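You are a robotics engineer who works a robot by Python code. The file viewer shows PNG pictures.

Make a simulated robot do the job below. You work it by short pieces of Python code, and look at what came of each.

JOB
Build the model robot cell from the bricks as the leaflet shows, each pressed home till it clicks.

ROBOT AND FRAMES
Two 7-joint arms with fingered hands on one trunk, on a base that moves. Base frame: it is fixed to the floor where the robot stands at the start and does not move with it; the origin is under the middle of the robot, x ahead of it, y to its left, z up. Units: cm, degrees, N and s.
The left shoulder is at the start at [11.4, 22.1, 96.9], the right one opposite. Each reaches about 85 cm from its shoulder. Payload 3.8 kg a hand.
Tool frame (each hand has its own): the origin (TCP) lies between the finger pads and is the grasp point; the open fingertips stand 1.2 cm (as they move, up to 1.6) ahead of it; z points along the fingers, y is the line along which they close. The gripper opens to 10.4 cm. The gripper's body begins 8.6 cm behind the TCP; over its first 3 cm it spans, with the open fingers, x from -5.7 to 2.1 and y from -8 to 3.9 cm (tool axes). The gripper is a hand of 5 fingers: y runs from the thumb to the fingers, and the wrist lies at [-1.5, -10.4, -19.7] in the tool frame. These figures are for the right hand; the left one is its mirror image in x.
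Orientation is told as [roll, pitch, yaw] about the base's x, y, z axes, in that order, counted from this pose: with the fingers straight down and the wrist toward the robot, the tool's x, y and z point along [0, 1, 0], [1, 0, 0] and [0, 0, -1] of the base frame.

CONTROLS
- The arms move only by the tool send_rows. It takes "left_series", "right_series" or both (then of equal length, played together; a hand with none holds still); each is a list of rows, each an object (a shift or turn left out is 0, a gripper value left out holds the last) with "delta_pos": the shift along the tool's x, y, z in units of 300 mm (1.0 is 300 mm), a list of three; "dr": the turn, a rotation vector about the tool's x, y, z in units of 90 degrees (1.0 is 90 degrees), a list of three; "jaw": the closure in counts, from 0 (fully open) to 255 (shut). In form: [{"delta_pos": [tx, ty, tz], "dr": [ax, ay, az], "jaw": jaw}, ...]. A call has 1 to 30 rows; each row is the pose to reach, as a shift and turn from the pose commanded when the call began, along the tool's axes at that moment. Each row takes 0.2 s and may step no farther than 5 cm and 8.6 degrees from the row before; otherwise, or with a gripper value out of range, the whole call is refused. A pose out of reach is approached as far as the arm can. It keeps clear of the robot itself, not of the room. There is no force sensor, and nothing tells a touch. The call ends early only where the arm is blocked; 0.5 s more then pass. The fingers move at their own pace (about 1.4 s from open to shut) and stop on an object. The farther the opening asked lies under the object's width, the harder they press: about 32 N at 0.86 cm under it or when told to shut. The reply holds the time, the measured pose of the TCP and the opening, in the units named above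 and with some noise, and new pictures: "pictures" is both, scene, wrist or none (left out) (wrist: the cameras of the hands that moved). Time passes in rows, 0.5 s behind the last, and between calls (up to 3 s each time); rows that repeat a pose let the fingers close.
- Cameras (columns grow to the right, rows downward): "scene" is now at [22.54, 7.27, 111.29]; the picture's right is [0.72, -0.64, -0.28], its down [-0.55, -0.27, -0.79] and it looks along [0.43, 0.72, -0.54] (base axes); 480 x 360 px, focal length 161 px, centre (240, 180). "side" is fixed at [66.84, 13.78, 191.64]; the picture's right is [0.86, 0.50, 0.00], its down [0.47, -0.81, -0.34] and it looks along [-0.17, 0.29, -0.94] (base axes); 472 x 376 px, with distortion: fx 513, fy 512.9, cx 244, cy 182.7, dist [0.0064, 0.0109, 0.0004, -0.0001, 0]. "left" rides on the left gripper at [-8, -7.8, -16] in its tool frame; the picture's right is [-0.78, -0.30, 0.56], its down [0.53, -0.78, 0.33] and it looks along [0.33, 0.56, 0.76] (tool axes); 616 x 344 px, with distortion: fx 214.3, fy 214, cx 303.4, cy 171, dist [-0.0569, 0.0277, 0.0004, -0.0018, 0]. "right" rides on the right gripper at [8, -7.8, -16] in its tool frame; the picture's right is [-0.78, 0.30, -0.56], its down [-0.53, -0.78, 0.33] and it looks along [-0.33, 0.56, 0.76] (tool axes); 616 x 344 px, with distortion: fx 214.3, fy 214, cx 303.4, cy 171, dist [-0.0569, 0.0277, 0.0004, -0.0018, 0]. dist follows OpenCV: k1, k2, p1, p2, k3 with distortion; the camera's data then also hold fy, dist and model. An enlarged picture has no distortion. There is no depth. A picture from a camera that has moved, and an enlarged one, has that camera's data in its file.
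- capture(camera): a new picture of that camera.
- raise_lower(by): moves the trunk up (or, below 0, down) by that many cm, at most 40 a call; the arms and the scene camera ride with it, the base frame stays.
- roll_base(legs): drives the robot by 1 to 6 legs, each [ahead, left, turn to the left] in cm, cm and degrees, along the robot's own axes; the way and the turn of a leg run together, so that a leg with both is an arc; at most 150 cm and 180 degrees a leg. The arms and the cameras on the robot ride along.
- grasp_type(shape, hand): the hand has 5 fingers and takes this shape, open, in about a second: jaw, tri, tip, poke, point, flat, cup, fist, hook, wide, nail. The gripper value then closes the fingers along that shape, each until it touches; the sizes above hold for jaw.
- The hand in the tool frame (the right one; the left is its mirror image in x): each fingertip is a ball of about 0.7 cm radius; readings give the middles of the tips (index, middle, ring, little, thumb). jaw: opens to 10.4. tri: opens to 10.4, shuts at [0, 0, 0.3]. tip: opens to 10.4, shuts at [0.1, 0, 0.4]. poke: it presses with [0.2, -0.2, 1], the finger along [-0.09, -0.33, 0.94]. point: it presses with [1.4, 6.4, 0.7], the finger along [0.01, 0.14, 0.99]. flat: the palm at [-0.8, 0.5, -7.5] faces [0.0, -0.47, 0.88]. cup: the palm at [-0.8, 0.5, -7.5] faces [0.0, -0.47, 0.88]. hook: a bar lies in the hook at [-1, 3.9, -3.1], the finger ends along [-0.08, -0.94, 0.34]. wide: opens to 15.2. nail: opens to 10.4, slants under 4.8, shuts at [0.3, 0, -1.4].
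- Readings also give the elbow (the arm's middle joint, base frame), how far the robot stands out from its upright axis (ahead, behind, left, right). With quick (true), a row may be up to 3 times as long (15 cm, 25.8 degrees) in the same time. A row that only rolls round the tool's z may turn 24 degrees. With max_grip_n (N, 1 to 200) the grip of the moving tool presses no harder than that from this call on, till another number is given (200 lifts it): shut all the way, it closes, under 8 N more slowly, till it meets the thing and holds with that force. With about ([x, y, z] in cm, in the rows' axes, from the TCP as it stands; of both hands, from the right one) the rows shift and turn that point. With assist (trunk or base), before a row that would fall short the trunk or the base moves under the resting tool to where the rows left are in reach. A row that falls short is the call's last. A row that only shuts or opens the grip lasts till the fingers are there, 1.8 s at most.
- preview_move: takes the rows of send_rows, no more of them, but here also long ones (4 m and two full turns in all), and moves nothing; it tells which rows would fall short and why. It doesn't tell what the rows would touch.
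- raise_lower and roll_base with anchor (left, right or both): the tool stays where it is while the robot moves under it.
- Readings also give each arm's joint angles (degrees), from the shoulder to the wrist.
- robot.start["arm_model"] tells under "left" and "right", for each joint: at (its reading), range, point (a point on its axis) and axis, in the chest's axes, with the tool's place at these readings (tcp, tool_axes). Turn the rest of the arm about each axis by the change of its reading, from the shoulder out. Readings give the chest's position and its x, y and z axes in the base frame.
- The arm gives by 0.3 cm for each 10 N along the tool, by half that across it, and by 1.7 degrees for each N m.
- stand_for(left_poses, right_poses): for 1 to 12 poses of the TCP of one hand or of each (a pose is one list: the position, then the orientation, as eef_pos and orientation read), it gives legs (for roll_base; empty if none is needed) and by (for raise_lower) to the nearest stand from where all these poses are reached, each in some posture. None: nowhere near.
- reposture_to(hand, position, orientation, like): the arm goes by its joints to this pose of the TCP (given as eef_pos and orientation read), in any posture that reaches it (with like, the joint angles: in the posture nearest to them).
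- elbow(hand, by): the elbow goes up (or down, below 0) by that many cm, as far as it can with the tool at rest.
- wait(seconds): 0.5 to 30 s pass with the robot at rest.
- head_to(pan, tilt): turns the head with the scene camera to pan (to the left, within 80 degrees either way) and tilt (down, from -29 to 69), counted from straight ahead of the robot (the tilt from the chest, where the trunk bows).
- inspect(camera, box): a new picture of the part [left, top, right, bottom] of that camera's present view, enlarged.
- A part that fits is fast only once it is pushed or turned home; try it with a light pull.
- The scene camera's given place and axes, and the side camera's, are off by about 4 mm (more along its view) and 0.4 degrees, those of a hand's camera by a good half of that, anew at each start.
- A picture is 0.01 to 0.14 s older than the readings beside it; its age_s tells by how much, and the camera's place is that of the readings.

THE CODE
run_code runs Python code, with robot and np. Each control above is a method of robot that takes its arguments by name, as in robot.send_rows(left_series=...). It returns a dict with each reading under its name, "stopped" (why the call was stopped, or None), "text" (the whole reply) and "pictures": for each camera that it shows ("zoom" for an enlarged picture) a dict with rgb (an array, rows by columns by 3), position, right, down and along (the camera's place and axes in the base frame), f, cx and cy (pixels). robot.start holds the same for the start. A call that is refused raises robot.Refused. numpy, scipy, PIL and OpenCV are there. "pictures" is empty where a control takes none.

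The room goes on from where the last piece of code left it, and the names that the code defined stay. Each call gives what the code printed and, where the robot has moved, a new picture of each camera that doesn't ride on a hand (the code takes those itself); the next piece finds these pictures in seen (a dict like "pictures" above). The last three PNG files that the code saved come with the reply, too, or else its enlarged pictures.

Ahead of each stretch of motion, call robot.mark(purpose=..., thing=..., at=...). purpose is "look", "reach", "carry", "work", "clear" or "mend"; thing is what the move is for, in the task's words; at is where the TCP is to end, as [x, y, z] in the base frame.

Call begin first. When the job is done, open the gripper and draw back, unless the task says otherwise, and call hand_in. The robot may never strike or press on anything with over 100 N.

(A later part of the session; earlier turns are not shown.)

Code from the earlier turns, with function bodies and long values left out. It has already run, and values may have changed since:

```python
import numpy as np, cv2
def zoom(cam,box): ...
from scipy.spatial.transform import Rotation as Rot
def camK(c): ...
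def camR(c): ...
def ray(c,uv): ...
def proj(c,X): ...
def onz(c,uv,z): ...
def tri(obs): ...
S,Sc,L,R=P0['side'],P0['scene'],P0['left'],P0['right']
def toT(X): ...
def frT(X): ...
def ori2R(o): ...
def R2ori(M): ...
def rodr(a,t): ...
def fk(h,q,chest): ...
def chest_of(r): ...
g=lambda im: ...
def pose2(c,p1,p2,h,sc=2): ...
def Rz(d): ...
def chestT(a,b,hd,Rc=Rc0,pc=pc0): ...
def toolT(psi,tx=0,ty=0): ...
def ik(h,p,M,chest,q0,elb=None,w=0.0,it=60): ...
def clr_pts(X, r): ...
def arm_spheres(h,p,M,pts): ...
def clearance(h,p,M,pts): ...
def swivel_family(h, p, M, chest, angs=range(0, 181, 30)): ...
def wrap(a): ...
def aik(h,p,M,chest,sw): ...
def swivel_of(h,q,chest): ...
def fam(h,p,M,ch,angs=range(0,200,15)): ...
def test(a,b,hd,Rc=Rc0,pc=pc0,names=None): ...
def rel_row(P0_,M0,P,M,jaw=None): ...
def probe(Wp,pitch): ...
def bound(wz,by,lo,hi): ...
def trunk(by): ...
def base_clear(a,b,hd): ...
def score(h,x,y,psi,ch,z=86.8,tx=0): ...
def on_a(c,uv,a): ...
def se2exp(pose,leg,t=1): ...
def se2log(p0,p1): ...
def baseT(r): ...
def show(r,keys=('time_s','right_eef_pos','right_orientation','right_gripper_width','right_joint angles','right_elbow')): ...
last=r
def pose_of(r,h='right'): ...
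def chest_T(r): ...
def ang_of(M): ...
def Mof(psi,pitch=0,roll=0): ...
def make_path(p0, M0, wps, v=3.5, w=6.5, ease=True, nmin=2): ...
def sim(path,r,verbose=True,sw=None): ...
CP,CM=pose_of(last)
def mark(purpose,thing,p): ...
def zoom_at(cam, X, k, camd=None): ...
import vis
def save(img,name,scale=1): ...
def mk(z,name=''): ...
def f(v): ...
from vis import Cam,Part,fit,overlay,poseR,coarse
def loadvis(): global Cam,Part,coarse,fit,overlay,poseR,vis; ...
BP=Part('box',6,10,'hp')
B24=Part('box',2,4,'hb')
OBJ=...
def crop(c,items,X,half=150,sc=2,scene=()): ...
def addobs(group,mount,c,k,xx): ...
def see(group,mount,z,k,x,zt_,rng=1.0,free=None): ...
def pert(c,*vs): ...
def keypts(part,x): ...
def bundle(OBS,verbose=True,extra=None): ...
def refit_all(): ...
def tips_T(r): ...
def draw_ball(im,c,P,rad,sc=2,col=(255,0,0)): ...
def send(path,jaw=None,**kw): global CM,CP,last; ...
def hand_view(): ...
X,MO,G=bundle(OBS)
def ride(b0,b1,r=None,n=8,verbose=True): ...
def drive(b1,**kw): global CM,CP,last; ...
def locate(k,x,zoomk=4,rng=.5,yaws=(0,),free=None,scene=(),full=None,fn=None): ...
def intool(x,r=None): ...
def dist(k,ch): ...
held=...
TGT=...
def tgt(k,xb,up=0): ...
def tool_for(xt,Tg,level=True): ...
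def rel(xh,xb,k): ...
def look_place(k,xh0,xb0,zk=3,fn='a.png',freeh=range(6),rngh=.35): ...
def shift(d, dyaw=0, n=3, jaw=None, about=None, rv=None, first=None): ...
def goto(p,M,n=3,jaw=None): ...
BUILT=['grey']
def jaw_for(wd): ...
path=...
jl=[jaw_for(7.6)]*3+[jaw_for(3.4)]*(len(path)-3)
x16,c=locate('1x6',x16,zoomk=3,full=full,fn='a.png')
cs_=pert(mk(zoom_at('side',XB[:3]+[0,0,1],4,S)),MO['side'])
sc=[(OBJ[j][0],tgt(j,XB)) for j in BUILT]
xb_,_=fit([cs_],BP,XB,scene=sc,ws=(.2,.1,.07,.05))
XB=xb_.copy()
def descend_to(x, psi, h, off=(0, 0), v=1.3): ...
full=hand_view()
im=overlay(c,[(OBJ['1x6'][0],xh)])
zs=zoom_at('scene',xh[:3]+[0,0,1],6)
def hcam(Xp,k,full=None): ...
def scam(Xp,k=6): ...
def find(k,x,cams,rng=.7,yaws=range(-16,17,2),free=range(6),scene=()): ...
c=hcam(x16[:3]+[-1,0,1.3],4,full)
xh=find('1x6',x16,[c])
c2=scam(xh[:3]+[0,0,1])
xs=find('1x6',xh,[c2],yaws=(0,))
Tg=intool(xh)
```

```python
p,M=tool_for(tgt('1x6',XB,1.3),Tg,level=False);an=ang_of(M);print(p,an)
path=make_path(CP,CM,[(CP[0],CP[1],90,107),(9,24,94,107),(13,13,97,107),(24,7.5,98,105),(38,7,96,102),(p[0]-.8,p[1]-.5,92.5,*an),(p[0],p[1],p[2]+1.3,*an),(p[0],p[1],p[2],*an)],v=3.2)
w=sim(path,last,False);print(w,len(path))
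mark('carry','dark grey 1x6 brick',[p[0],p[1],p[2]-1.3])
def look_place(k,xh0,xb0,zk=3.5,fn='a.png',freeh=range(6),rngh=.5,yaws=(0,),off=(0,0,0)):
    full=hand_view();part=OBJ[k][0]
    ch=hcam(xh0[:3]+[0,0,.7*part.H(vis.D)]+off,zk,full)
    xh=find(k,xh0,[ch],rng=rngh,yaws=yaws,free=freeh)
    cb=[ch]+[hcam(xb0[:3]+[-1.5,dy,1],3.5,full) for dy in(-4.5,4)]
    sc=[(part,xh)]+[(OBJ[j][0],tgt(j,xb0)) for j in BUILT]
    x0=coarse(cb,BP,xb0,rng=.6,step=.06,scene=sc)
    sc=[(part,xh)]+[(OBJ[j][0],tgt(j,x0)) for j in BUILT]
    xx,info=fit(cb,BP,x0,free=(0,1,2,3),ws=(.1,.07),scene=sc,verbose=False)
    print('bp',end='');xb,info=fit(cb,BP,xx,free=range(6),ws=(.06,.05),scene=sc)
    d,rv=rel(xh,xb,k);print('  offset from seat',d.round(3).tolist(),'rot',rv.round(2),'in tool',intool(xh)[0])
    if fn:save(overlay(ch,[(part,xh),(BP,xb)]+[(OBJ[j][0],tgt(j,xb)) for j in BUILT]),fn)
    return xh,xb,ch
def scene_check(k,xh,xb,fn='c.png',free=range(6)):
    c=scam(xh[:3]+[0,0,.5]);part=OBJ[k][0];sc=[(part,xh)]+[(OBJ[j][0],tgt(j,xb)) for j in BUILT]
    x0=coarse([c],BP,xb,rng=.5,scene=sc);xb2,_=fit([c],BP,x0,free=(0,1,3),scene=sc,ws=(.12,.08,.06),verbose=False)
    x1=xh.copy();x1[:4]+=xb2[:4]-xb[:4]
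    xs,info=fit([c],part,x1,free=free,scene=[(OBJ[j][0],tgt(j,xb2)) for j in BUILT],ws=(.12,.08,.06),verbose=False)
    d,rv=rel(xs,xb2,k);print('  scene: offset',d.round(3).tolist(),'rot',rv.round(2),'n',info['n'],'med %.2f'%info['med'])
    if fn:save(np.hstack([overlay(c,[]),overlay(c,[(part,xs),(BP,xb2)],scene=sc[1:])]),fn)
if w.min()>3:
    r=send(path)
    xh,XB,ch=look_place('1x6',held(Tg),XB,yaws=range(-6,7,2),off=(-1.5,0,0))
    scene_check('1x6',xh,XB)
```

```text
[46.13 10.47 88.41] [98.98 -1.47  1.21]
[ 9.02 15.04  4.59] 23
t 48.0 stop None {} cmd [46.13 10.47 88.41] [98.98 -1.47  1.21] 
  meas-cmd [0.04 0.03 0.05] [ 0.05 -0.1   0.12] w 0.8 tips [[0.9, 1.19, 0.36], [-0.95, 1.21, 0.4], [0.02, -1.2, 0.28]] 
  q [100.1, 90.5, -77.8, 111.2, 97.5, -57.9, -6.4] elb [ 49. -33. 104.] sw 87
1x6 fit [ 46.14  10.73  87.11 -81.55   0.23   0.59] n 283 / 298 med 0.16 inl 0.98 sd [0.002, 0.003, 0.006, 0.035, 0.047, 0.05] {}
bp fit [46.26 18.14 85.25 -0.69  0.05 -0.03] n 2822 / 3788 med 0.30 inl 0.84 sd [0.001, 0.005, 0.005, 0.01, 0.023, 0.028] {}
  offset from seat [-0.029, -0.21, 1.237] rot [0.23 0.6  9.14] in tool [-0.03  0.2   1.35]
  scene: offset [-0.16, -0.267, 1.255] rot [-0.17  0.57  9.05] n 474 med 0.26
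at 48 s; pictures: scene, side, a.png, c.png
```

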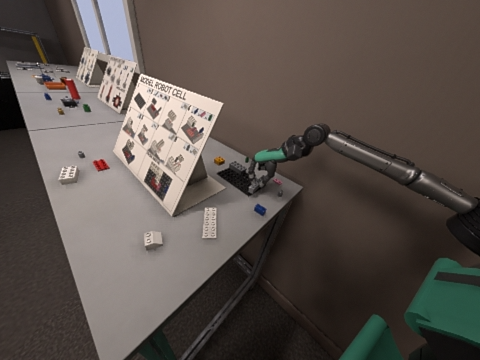

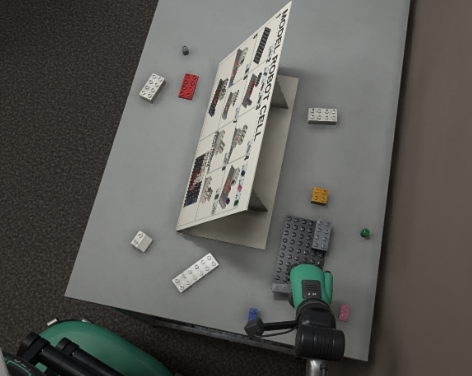

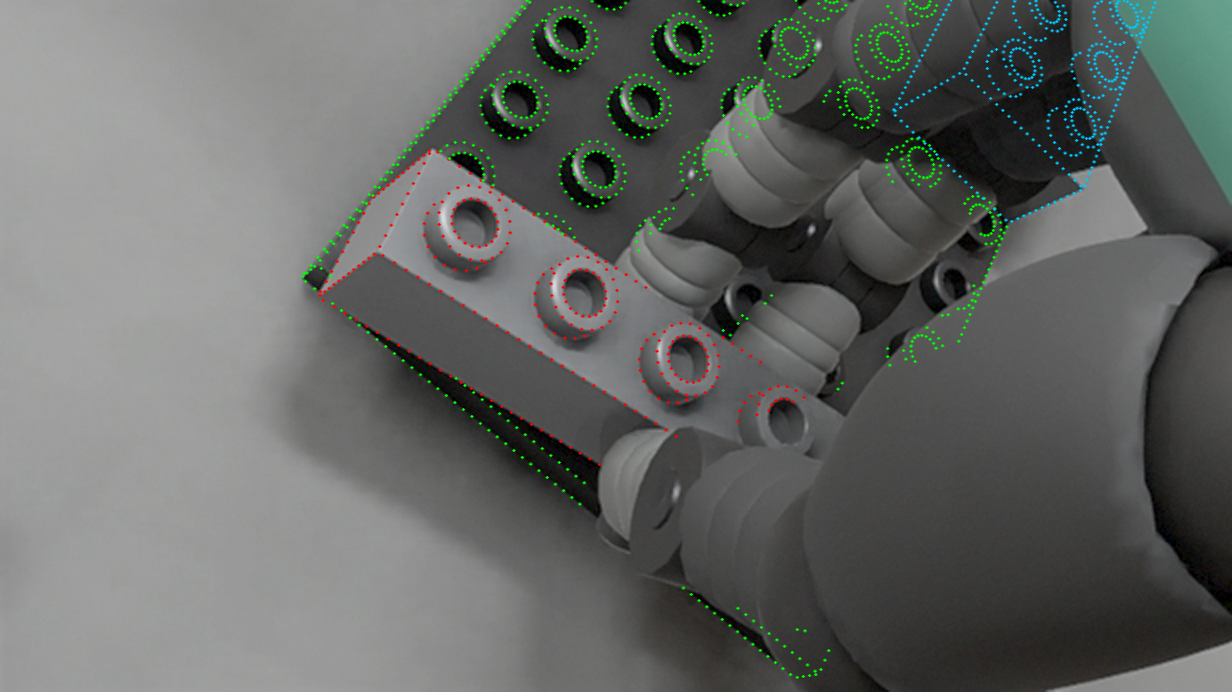

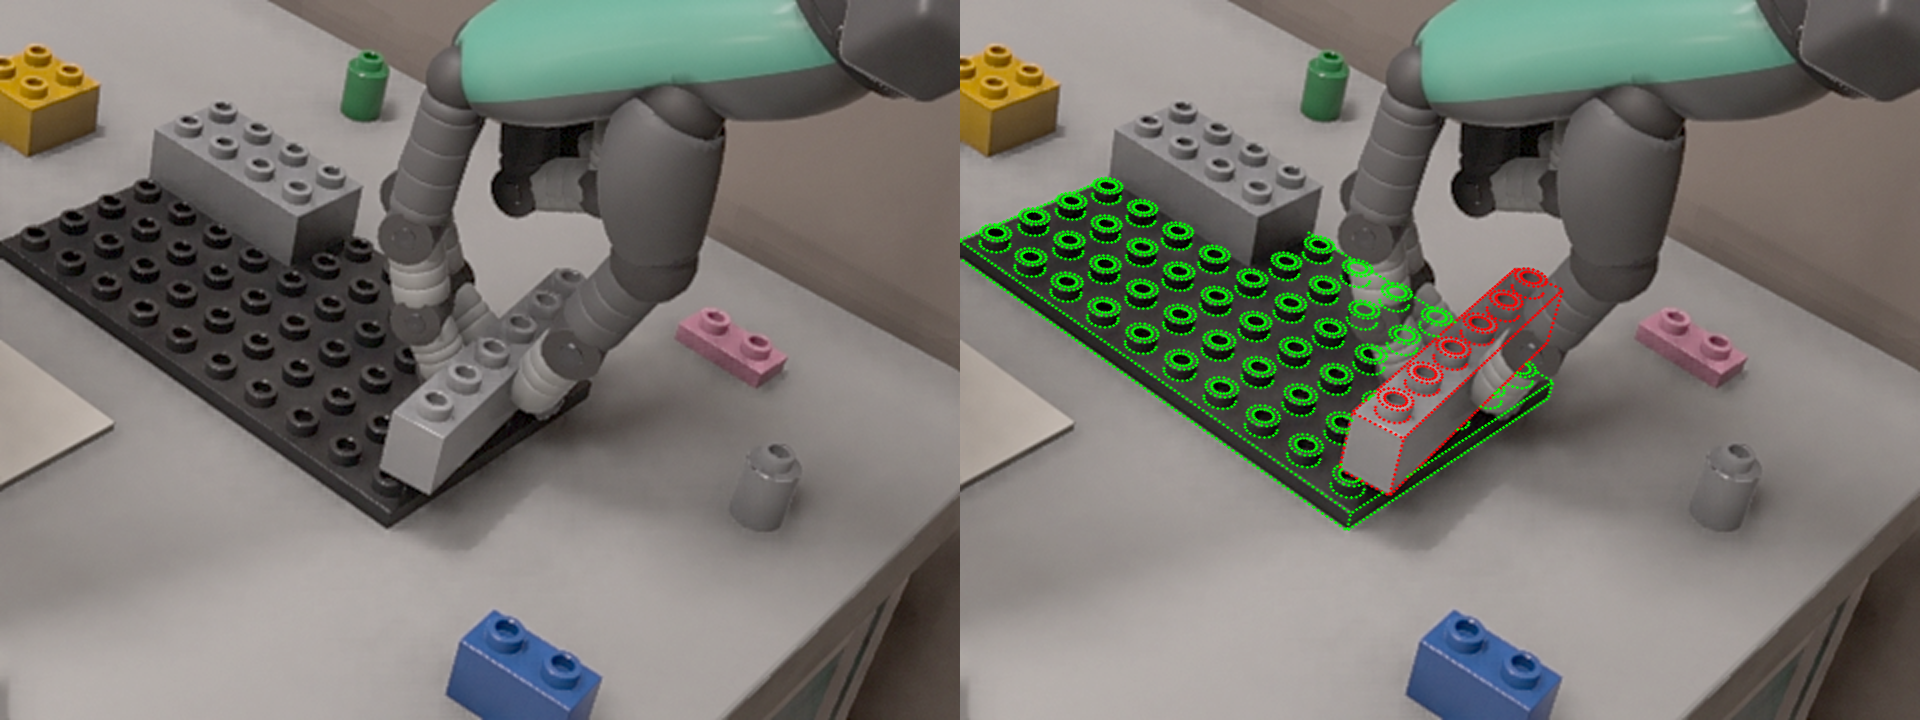

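```python
def correct(k,xh,xb,up,n=3,tilt=True,bias=(0,0,0),first=None):
    d,rv=rel(xh,xb,k);dw=poseR(xb)@(np.array([0,0,up])-d);rv=-(rv-np.array(bias,float))
    if not tilt: rv[:2]=0
    if OBJ[k][0].kind=='round': rv[2]=0
    about=xh[:3]+(CP-pose_of(last)[0])
    return shift(dw,n=n,rv=rv,about=about,first=first or max(1,n-1))
Tg=intool(xh)
r=correct('1x6',xh,XB,0.7,n=3)
xh,XB,ch=look_place('1x6',held(Tg),XB,yaws=(-2,0,2),off=(-1.5,0,0))
scene_check('1x6',xh,XB)
```

```text
t 49.0 stop None {} cmd [46.11 10.68 87.87] [89.86 -1.2   0.63] 
  meas-cmd [0.16 0.01 0.15] [-0.1  -0.03 -0.06] w 0.8 tips [[0.9, 1.19, 0.36], [-0.95, 1.21, 0.4], [0.02, -1.2, 0.28]] 
  q [99.1, 91.0, -77.6, 114.7, 88.1, -57.2, 8.1] elb [ 49. -33. 105.] sw 87
1x6 fit [ 46.31  10.82  86.47 -90.82   0.13   0.1 ] n 282 / 292 med 0.15 inl 0.98 sd [0.002, 0.003, 0.006, 0.032, 0.043, 0.046] {}
bp fit [46.31 18.06 85.16 -0.71  0.11  0.07] n 2929 / 3571 med 0.23 inl 0.92 sd [0.001, 0.003, 0.004, 0.007, 0.018, 0.024] {}
  offset from seat [0.088, -0.035, 0.69] rot [ 0.02  0.02 -0.11] in tool [-0.05  0.1   1.55]
  scene: offset [-0.24, -0.225, 0.914] rot [-0.27  0.1  -0.2 ] n 443 med 0.28
at 49 s; pictures: scene, side, a.png, c.png
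```

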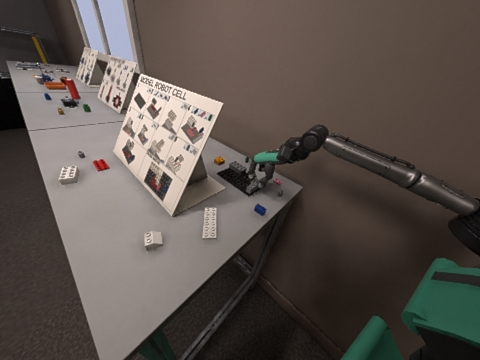

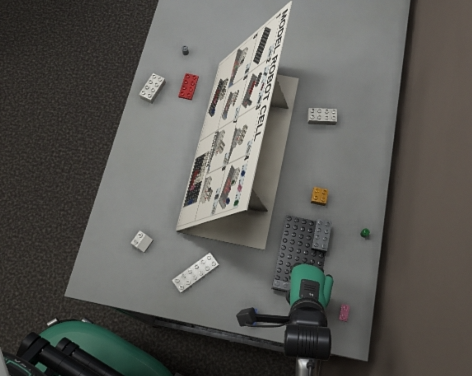

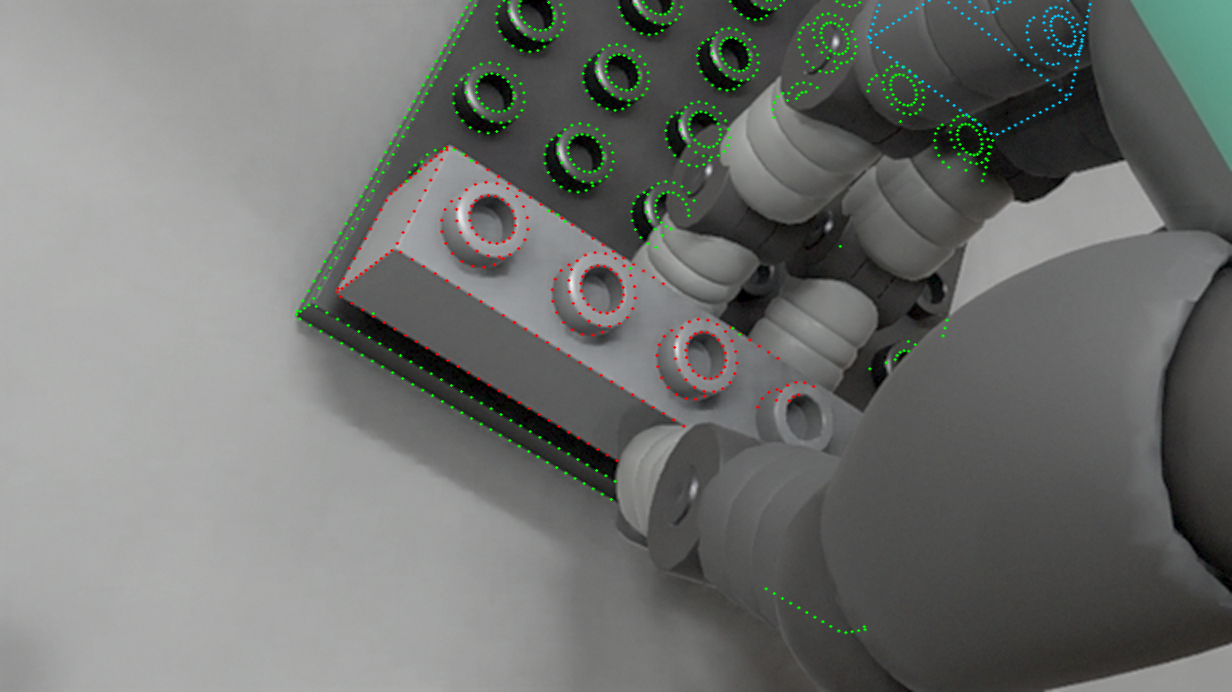

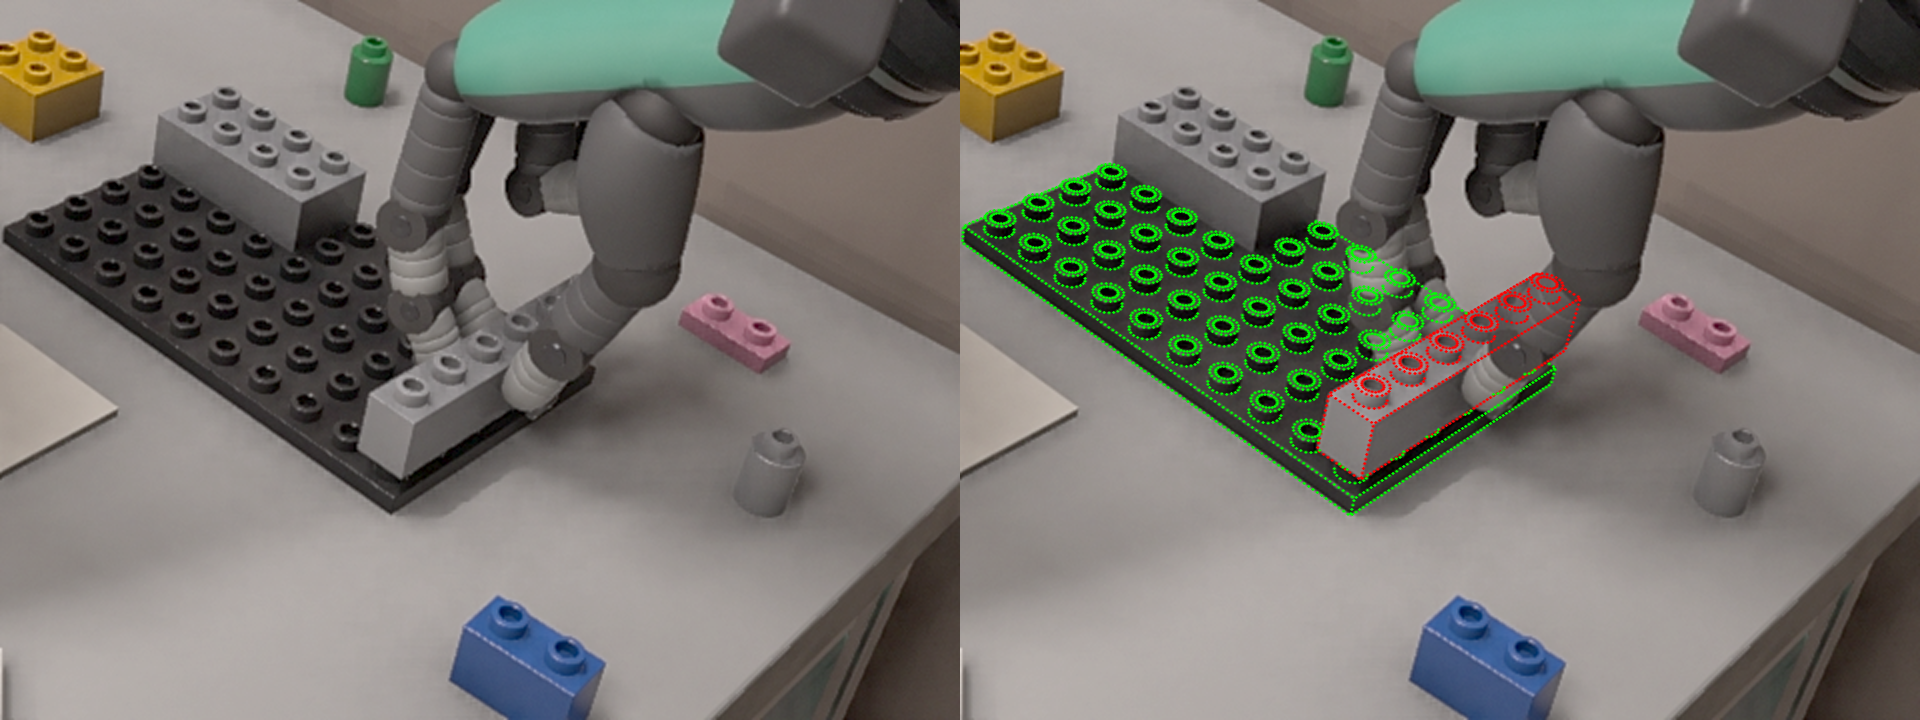

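```python
def pose_mul(xa,xb_from,xb_to):
    # carry pose xa along with the change xb_from -> xb_to
    Q=poseR(xb_to)@poseR(xb_from).T;return mat2x(xb_to[:3]+Q@(xa[:3]-xb_from[:3]),Q@poseR(xa),xa[3])
def mat2x(p,Mb,yaw0=None):
    yaw=np.degrees(np.arctan2(Mb[1,0],Mb[0,0]));rv=Rot.from_matrix(Mb@vis.Rzd(-yaw)).as_rotvec(degrees=True);yaw+=rv[2]
    if yaw0 is not None: yaw=yaw0+wrap(yaw-yaw0)
    return np.r_[p,yaw,rv[:2]]
def recam(c,x_seen,x_true):
    Q=poseR(x_true)@poseR(x_seen).T;o=Cam(c.R@Q.T,x_true[:3]+Q@(c.pos-x_seen[:3]),c.f,c.cx,c.cy,c.rgb);o._g=c._g;o.balls=list(c.balls);return o
def joint(k,xh,xb,ch,fn='c.png',free=range(6)):
    c=scam(xh[:3]+[0,0,.3]);c.balls=list(ch.balls);part=OBJ[k][0];bl=[(OBJ[j][0],tgt(j,xb)) for j in BUILT]
    x0=coarse([c],BP,xb,rng=.5,scene=[(part,xh)]+bl)
    sc=[(pt,pose_mul(x,xb,x0)) for pt,x in [(part,xh)]+bl]
    xb2,_=fit([c],BP,x0,free=(0,1,3),scene=sc,ws=(.12,.08),verbose=False);xb2,_=fit([c],BP,xb2,free=(0,1,2,3),scene=sc,ws=(.08,.06),verbose=False)
    c=recam(c,xb2,xb)
    xs,info=fit([ch,c],part,xh,free=free,scene=bl,ws=(.1,.07,.05),verbose=False)
    d,rv=rel(xs,xb,k);print('  joint: offset',d.round(3).tolist(),'rot',rv.round(2),'n',info['n'],'med %.2f'%info['med'],'scene shift',(xb2-xb)[:4])
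    if fn:save(np.hstack([overlay(c,[])[100:620,180:780],overlay(c,[(part,xs)]+bl+[(BP,xb)])[100:620,180:780]]),fn)
    return xs
xj=joint('1x6',xh,XB,ch,fn=None)
mark('work','dark grey 1x6 brick',[CP[0],CP[1],CP[2]-.7])
Tg=intool(xh);r=correct('1x6',xh,XB,0.12,n=3,first=1)
xh,XB,ch=look_place('1x6',held(Tg),XB,off=(-1.5,0,0));xj=joint('1x6',xh,XB,ch)
```

```text
joint: offset [0.11, -0.016, 0.634] rot [-0.14 -0.1  -0.27] n 617 med 0.27 scene shift [ 0.11 -0.03  0.02  0.12]
t 49.8 stop None {} cmd [46.02 10.72 87.3 ] [89.97 -1.18  0.61] 
  meas-cmd [0.06 0.11 0.31] [ 0.12 -0.01 -0.17] w 0.87 tips [[0.44, 1.32, 0.41], [-1.18, 1.13, 0.29], [0.03, -1.1, 0.3]] 
  q [98.7, 90.9, -77.8, 114.9, 87.8, -56.6, 8.3] elb [ 48. -33. 104.] sw 88
1x6 fit [ 46.28  11.    86.25 -95.58  -0.12   0.2 ] n 268 / 288 med 0.14 inl 0.98 sd [0.002, 0.004, 0.006, 0.034, 0.041, 0.044] {}
bp fit [46.28 18.19 85.18 -0.64  0.18  0.15] n 2967 / 3551 med 0.23 inl 0.92 sd [0.001, 0.003, 0.003, 0.006, 0.016, 0.023] {}
  offset from seat [0.069, 0.016, 0.462] rot [-0.31  0.05 -4.94] in tool [-0.2   0.14  1.36]
  joint: offset [0.088, 0.036, 0.408] rot [-0.49 -0.04 -5.07] n 592 med 0.25 scene shift [ 0.14 -0.14  0.    0.08]
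at 50 s; pictures: scene, side, a.png, c.png
```

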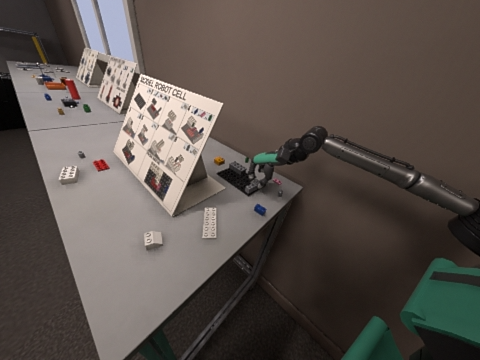

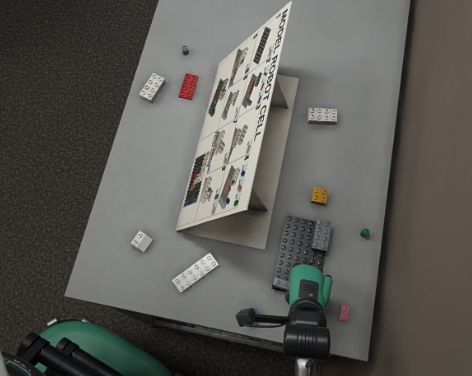

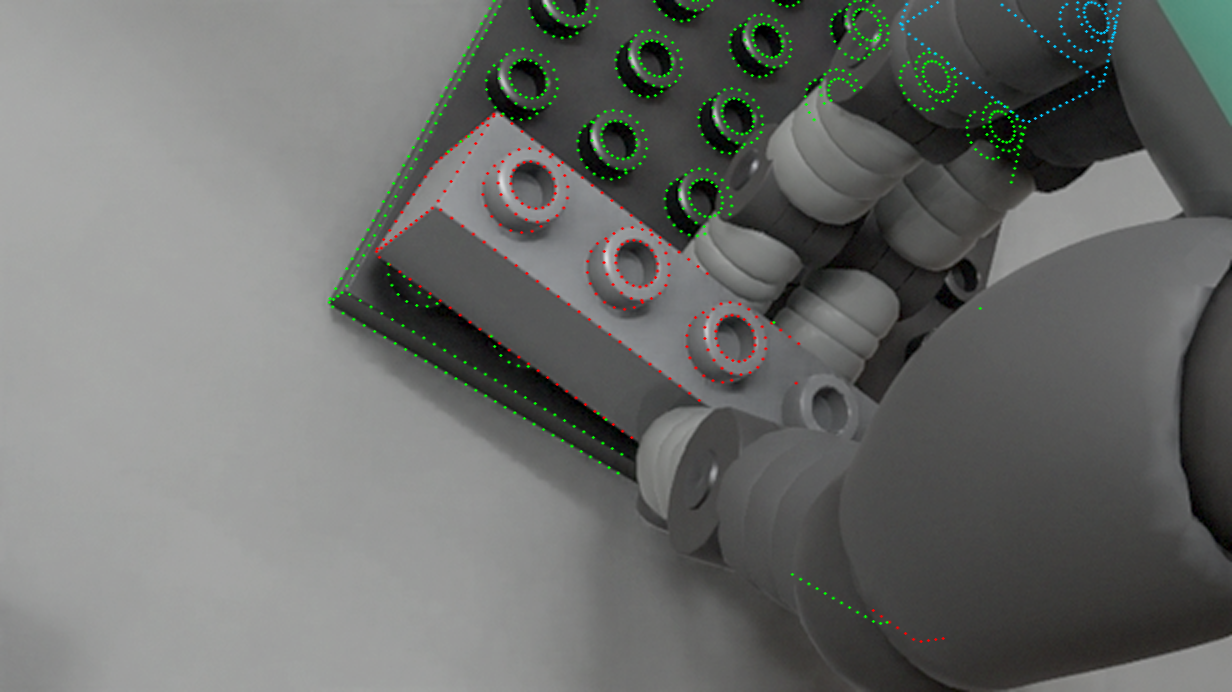

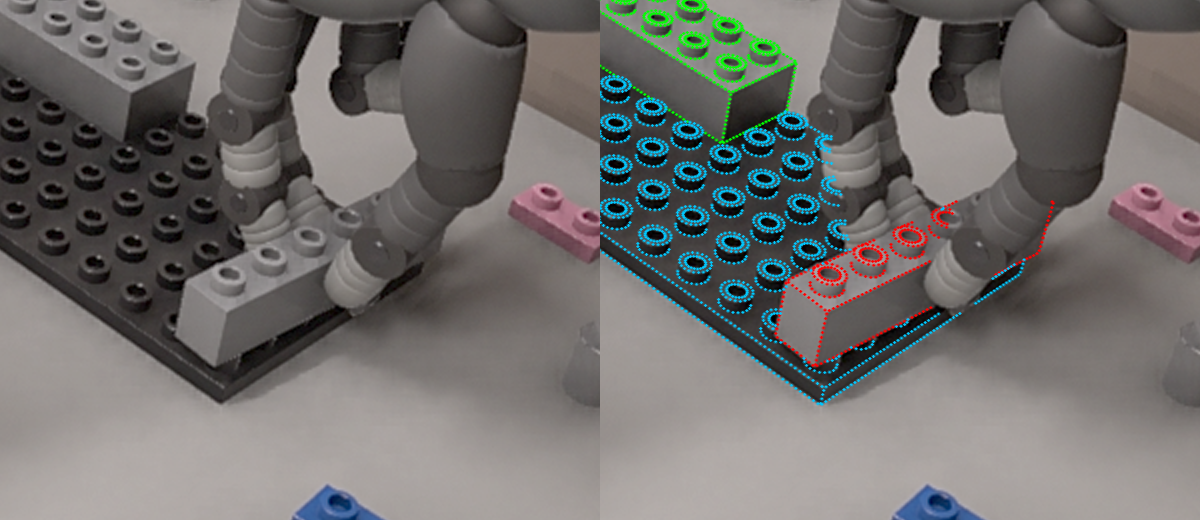

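```python
xh,XB,ch=look_place('1x6',xh,XB,off=(-1.5,0,0),yaws=(-4,-2,0,2,4))
print(last['text'])
```

```text
1x6 fit [ 46.27  11.    86.24 -95.59  -0.11   0.24] n 266 / 288 med 0.15 inl 0.97 sd [0.002, 0.004, 0.007, 0.036, 0.045, 0.048] {}
bp fit [46.28 18.19 85.18 -0.65  0.21  0.15] n 3003 / 3575 med 0.23 inl 0.93 sd [0.001, 0.003, 0.003, 0.006, 0.016, 0.022] {}
  offset from seat [0.069, 0.016, 0.462] rot [-0.34  0.1  -4.94] in tool [-0.2   0.15  1.37]
time_s: 49.8
left_eef_pos: [-12.18, 7.33, 112.66]
left_orientation: [0.0, 0.0, 91.5]
left_gripper_width: 10.37
left_shape: jaw
left_fingertips: [[-0.62, 5.77, 0.26], [1.11, 5.87, 0.32], [2.81, 5.94, -0.03], [4.29, 5.77, -1.85], [-0.01, -5.88, 0.24]]
left_joint angles: [-40.6, 77.6, 121.5, 113.4, 102.9, -115.4, 14.2]
left_elbow: [-17.35, -17.62, 103.25]
right_eef_pos: [68.44, 32.1, 87.61]
right_orientation: [0.6, -1.3, 108.6]
right_gripper_width: 0.87
right_shape: tri
right_fingertips: [[0.44, 1.32, 0.41], [-1.18, 1.13, 0.29], [-2.48, -0.45, -6.62], [-3.64, -0.62, -7.09], [0.03, -1.1, 0.3]]
right_joint angles: [98.7, 90.9, -77.8, 114.9, 87.8, -56.6, 8.3]
right_elbow: [84.7, -8.32, 104.21]
right joints allow a turn about the tool's z of: [160.0, -170.0]
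trunk travel left (down, up): [-13.1, 32.5]
robot x, y, heading: [34.04, -20.81, 91.5]
stands out: [57.6, 34.6, 57.3, 57.6]
chest position: [33.89, -16.21, 105.17]
chest axes: [[-0.0255, 0.9622, -0.2711], [-0.9996, -0.0265, -0.0002], [-0.0074, 0.271, 0.9626]]
head pan, tilt: [-31.9, 22.1]
at 50 s; pictures: a.png
```

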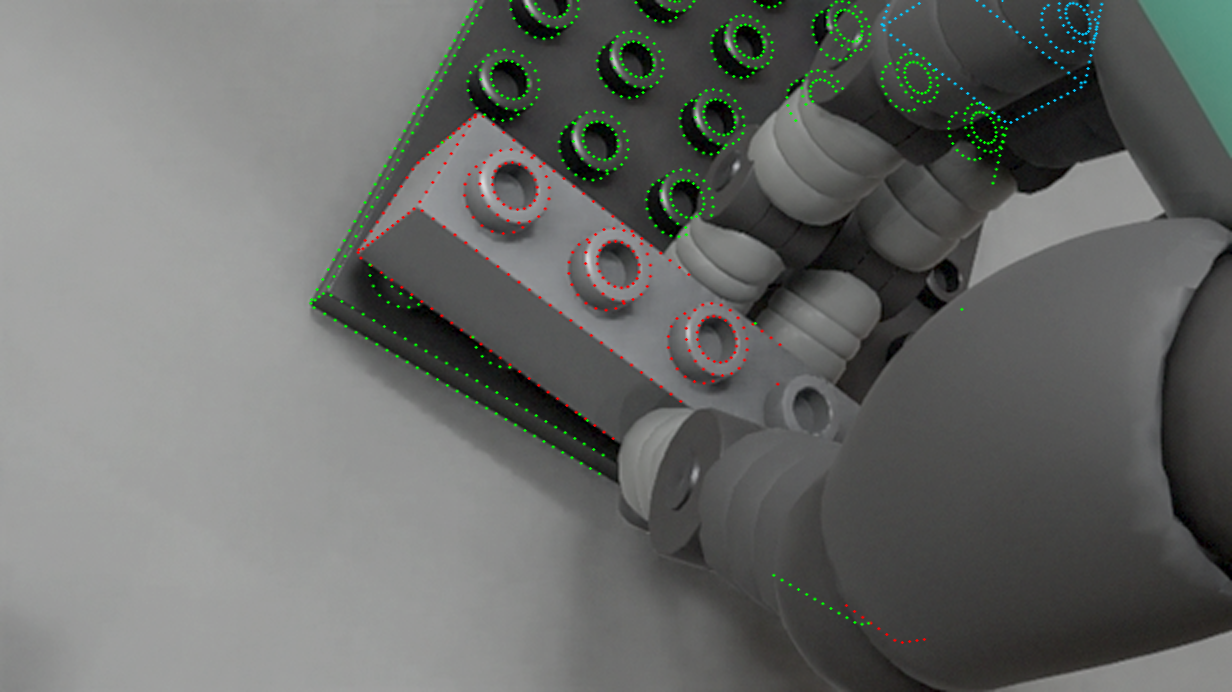

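```python
mark('mend','dark grey 1x6 brick',CP)
Tg=intool(xh);d,rv=rel(xh,XB,'1x6')
r=shift([-.075,-.02,.08],n=4,rv=[0,0,-rv[2]],about=xh[:3]+(CP-pose_of(last)[0]))
xh,XB,ch=look_place('1x6',held(Tg),XB,off=(-1.5,0,0),yaws=range(-6,7,2));xj=joint('1x6',xh,XB,ch)
```

```text
t 51.1 stop None {} cmd [45.97 10.68 87.38] [94.91 -1.18  0.61] 
  meas-cmd [-0.   -0.13  0.19] [ 0.04 -0.21 -0.01] w 0.73 tips [[1.01, 1.16, 0.36], [-0.98, 1.19, 0.26], [-0.06, -1.24, 0.3]] 
  q [98.4, 90.7, -77.6, 113.3, 92.2, -56.4, 0.7] elb [ 49. -33. 104.] sw 88
1x6 fit [ 46.01  10.89  86.14 -84.13   1.24   0.07] n 296 / 306 med 0.14 inl 0.98 sd [0.002, 0.003, 0.005, 0.028, 0.038, 0.04] {}
bp fit [45.72 17.78 85.19 -0.66  0.1   0.02] n 1476 / 3766 med 0.48 inl 0.68 sd [0.005, 0.014, 0.014, 0.034, 0.077, 0.092] {}
  offset from seat [0.364, 0.316, 0.333] rot [ 1.15 -0.02  6.52] in tool [-0.09  0.31  1.44]
  joint: offset [0.368, 0.315, 0.323] rot [ 1.06 -0.03  6.46] n 571 med 0.28 scene shift [-0.4  -0.07 -0.11  0.09]
at 51 s; pictures: scene, side, a.png, c.png
```

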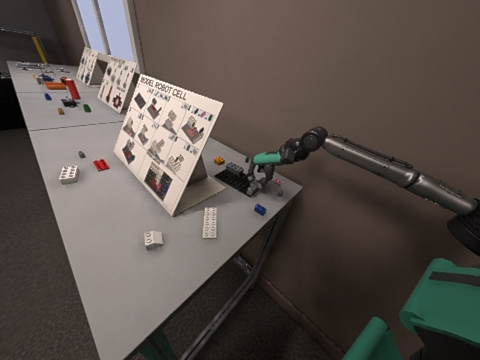

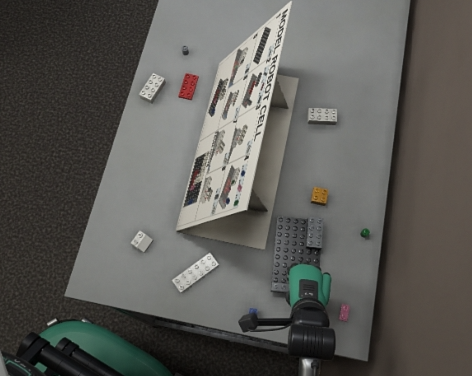

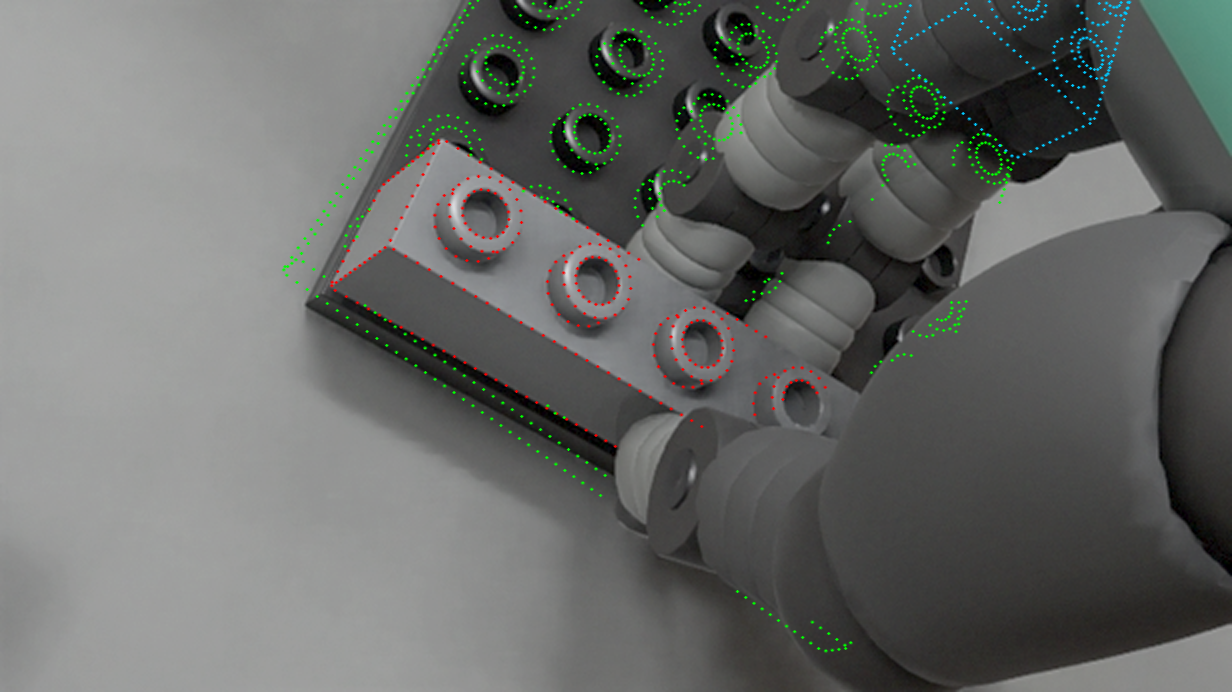

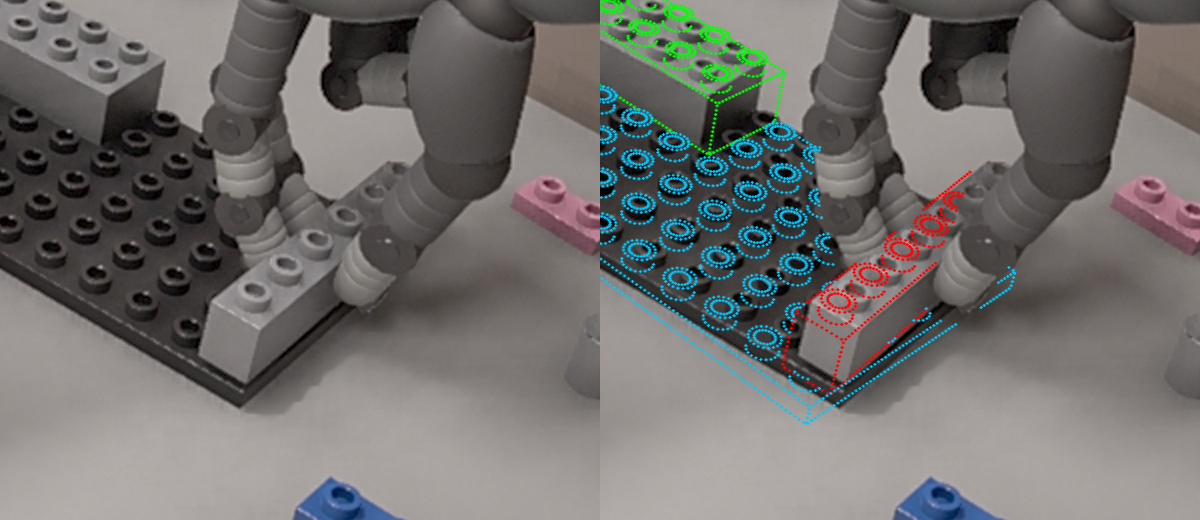

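```python
def bp_from(k,xh,z=85.2):
    t=TGT[k];yaw=xh[3]-t[3];p=xh[:3]-vis.Rzd(yaw)@np.array([t[0],t[1],0]);return np.array([p[0],p[1],z,yaw,0,0])
xh,XB,ch=look_place('1x6',xh,bp_from('1x6',xh),off=(-1.5,0,0));xj=joint('1x6',xh,XB,ch)
```

```text
1x6 fit [ 46.01  10.89  86.14 -84.13   1.24   0.07] n 295 / 305 med 0.15 inl 0.97 sd [0.002, 0.003, 0.005, 0.03, 0.04, 0.044] {}
bp fit [45.27 18.07 85.16  5.88  0.13  0.11] n 2958 / 3807 med 0.22 inl 0.92 sd [0.001, 0.003, 0.003, 0.006, 0.015, 0.023] {}
  offset from seat [-0.002, -0.019, 0.37] rot [ 1.11 -0.04 -0.01] in tool [-0.09  0.3   1.44]
  joint: offset [0.018, -0.006, 0.325] rot [ 0.95 -0.2  -0.16] n 664 med 0.24 scene shift [ 0.18 -0.17  0.04 -0.01]
at 51 s; pictures: a.png, c.png
```

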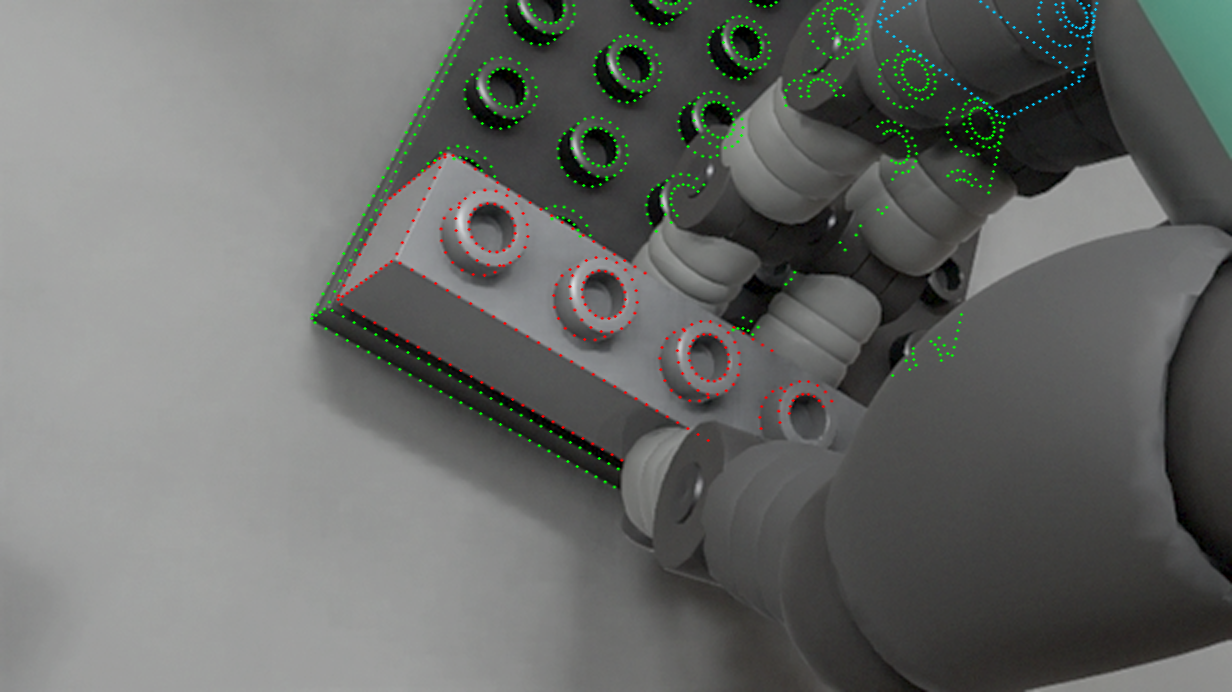

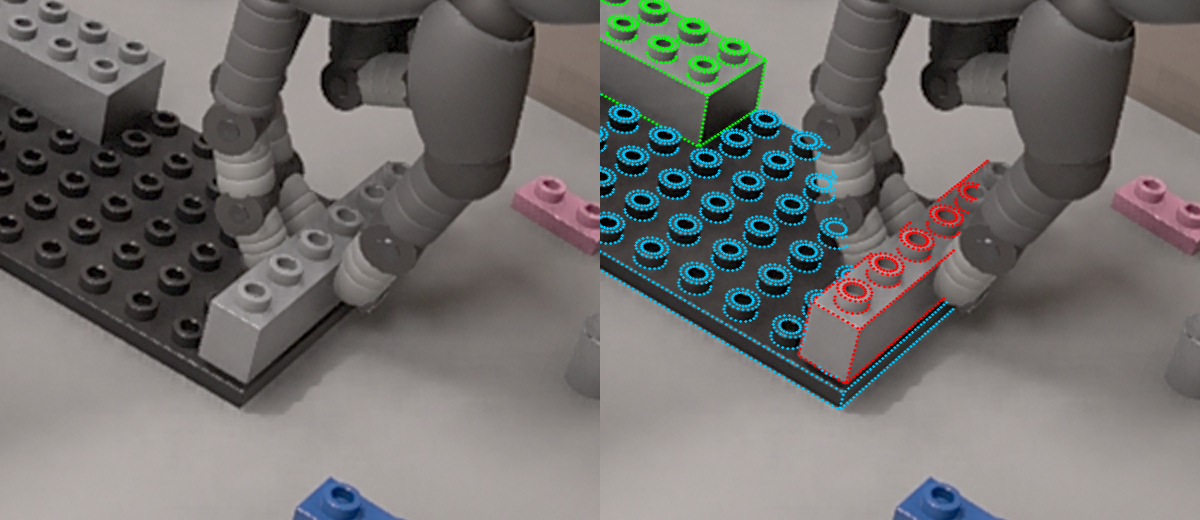

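```python
mark('work','dark grey 1x6 brick',[CP[0],CP[1],CP[2]-.2])
Tg=intool(xh)
r=shift([0,0,-1.6],n=6)
xh,XB,ch=look_place('1x6',held(Tg),XB,off=(-1.5,0,0),yaws=range(-6,7,2));xj=joint('1x6',xh,XB,ch)
```

```text
t 52.7 stop None {} cmd [45.97 10.68 85.78] [94.91 -1.18  0.61] 
  meas-cmd [0.14 0.21 1.4 ] [ 0.84 -0.24 -0.32] w 0.97 tips [[1.15, 1.0, 0.31], [-1.53, 1.01, 0.28], [0.05, -1.43, 0.34]] 
  q [97.5, 90.7, -77.8, 113.3, 91.5, -54.7, 0.8] elb [ 49. -33. 104.] sw 88
1x6 fit [ 46.05  10.77  85.79 -84.16   1.32   0.09] n 296 / 305 med 0.13 inl 0.97 sd [0.002, 0.003, 0.005, 0.025, 0.034, 0.037] {}
bp fit [45.31 17.93 85.14  5.84  0.1   0.09] n 3152 / 3963 med 0.25 inl 0.92 sd [0.001, 0.003, 0.003, 0.007, 0.015, 0.021] {}
  offset from seat [0.004, -0.001, 0.036] rot [ 1.22 -0.   -0.  ] in tool [ 0.06 -0.16  1.38]
  joint: offset [0.017, 0.01, 0.006] rot [ 1.15 -0.09 -0.1 ] n 637 med 0.19 scene shift [ 0.15 -0.    0.04  0.02]
at 53 s; pictures: scene, side, a.png, c.png
```

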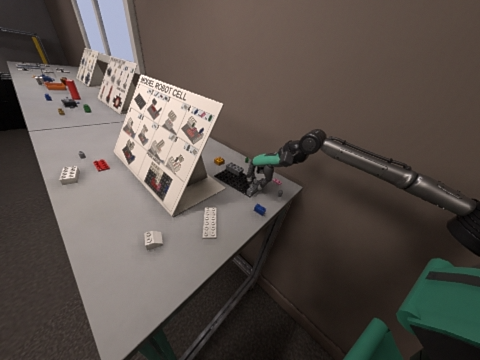

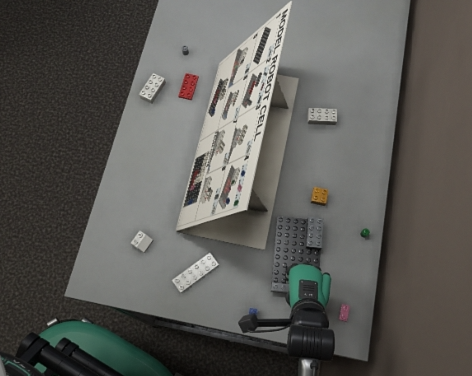

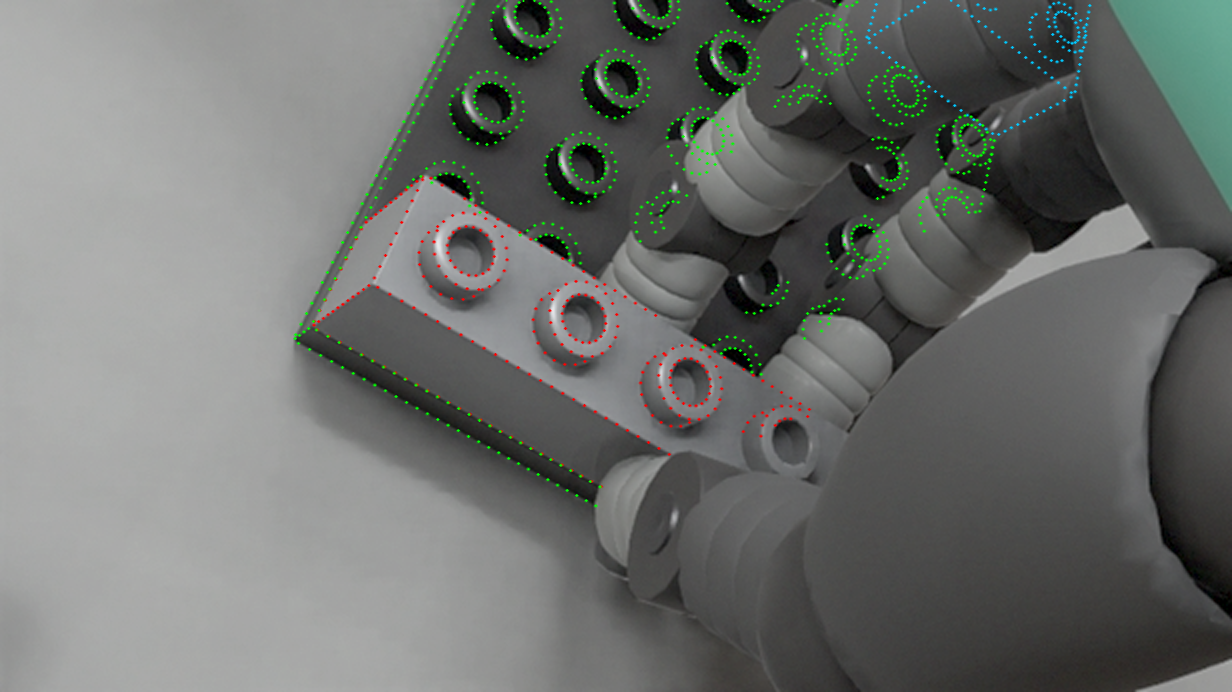

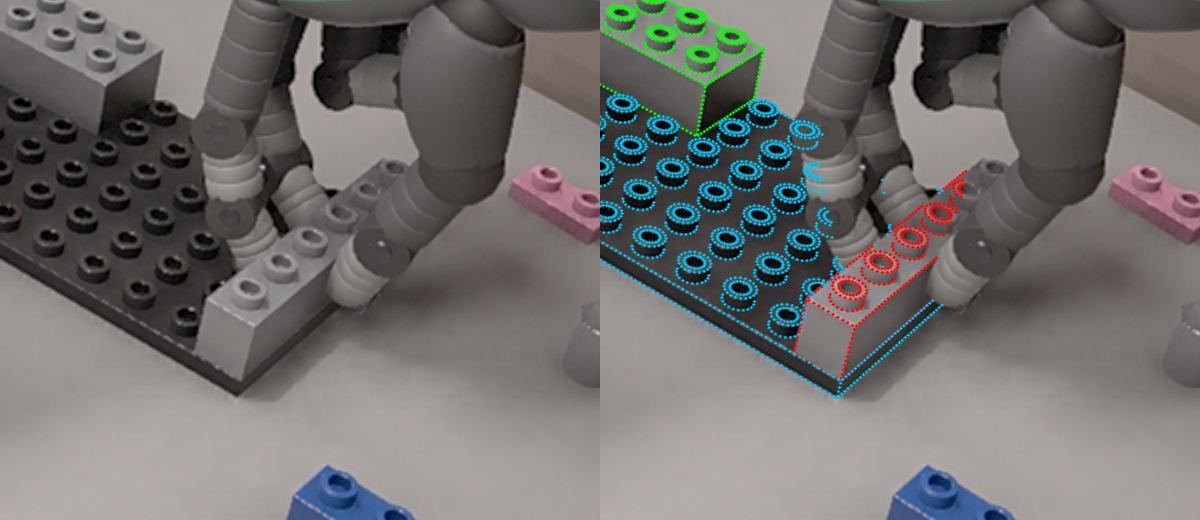

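```python
Tg=intool(xh)
r=shift([0,0.15,-0.3],n=2,rv=[-2,0,0],about=pose_of(last)[0])
xh,XB,ch=look_place('1x6',xh,XB,off=(-1.5,0,0),yaws=range(-4,5,2));xj=joint('1x6',xh,XB,ch)
```

```text
t 53.4 stop None {} cmd [45.97 10.78 85.49] [94.91  0.81  0.78] 
  meas-cmd [-0.13 -0.02  1.51] [ 1.02  0.   -0.11] w 1.02 tips [[0.81, 1.08, 0.3], [-1.53, 1.01, 0.28], [-0.13, -1.3, 0.28]] 
  q [97.6, 89.3, -77.5, 111.9, 91.9, -56.9, 0.7] elb [ 49. -32. 104.] sw 88
1x6 fit [ 46.16  10.89  85.92 -84.34   0.41   0.07] n 280 / 288 med 0.14 inl 0.97 sd [0.002, 0.003, 0.005, 0.028, 0.037, 0.043] {}
bp fit [45.44 18.06 85.28  5.72  0.05  0.18] n 3043 / 3879 med 0.24 inl 0.91 sd [0.001, 0.003, 0.003, 0.006, 0.015, 0.022] {}
  offset from seat [0.004, -0.001, 0.024] rot [ 0.35 -0.11 -0.06] in tool [-0.35  0.1   1.07]
  joint: offset [0.019, 0.012, -0.01] rot [ 0.3  -0.23 -0.16] n 618 med 0.20 scene shift [-0.01 -0.15 -0.07  0.12]
at 53 s; pictures: scene, side, a.png, c.png
```

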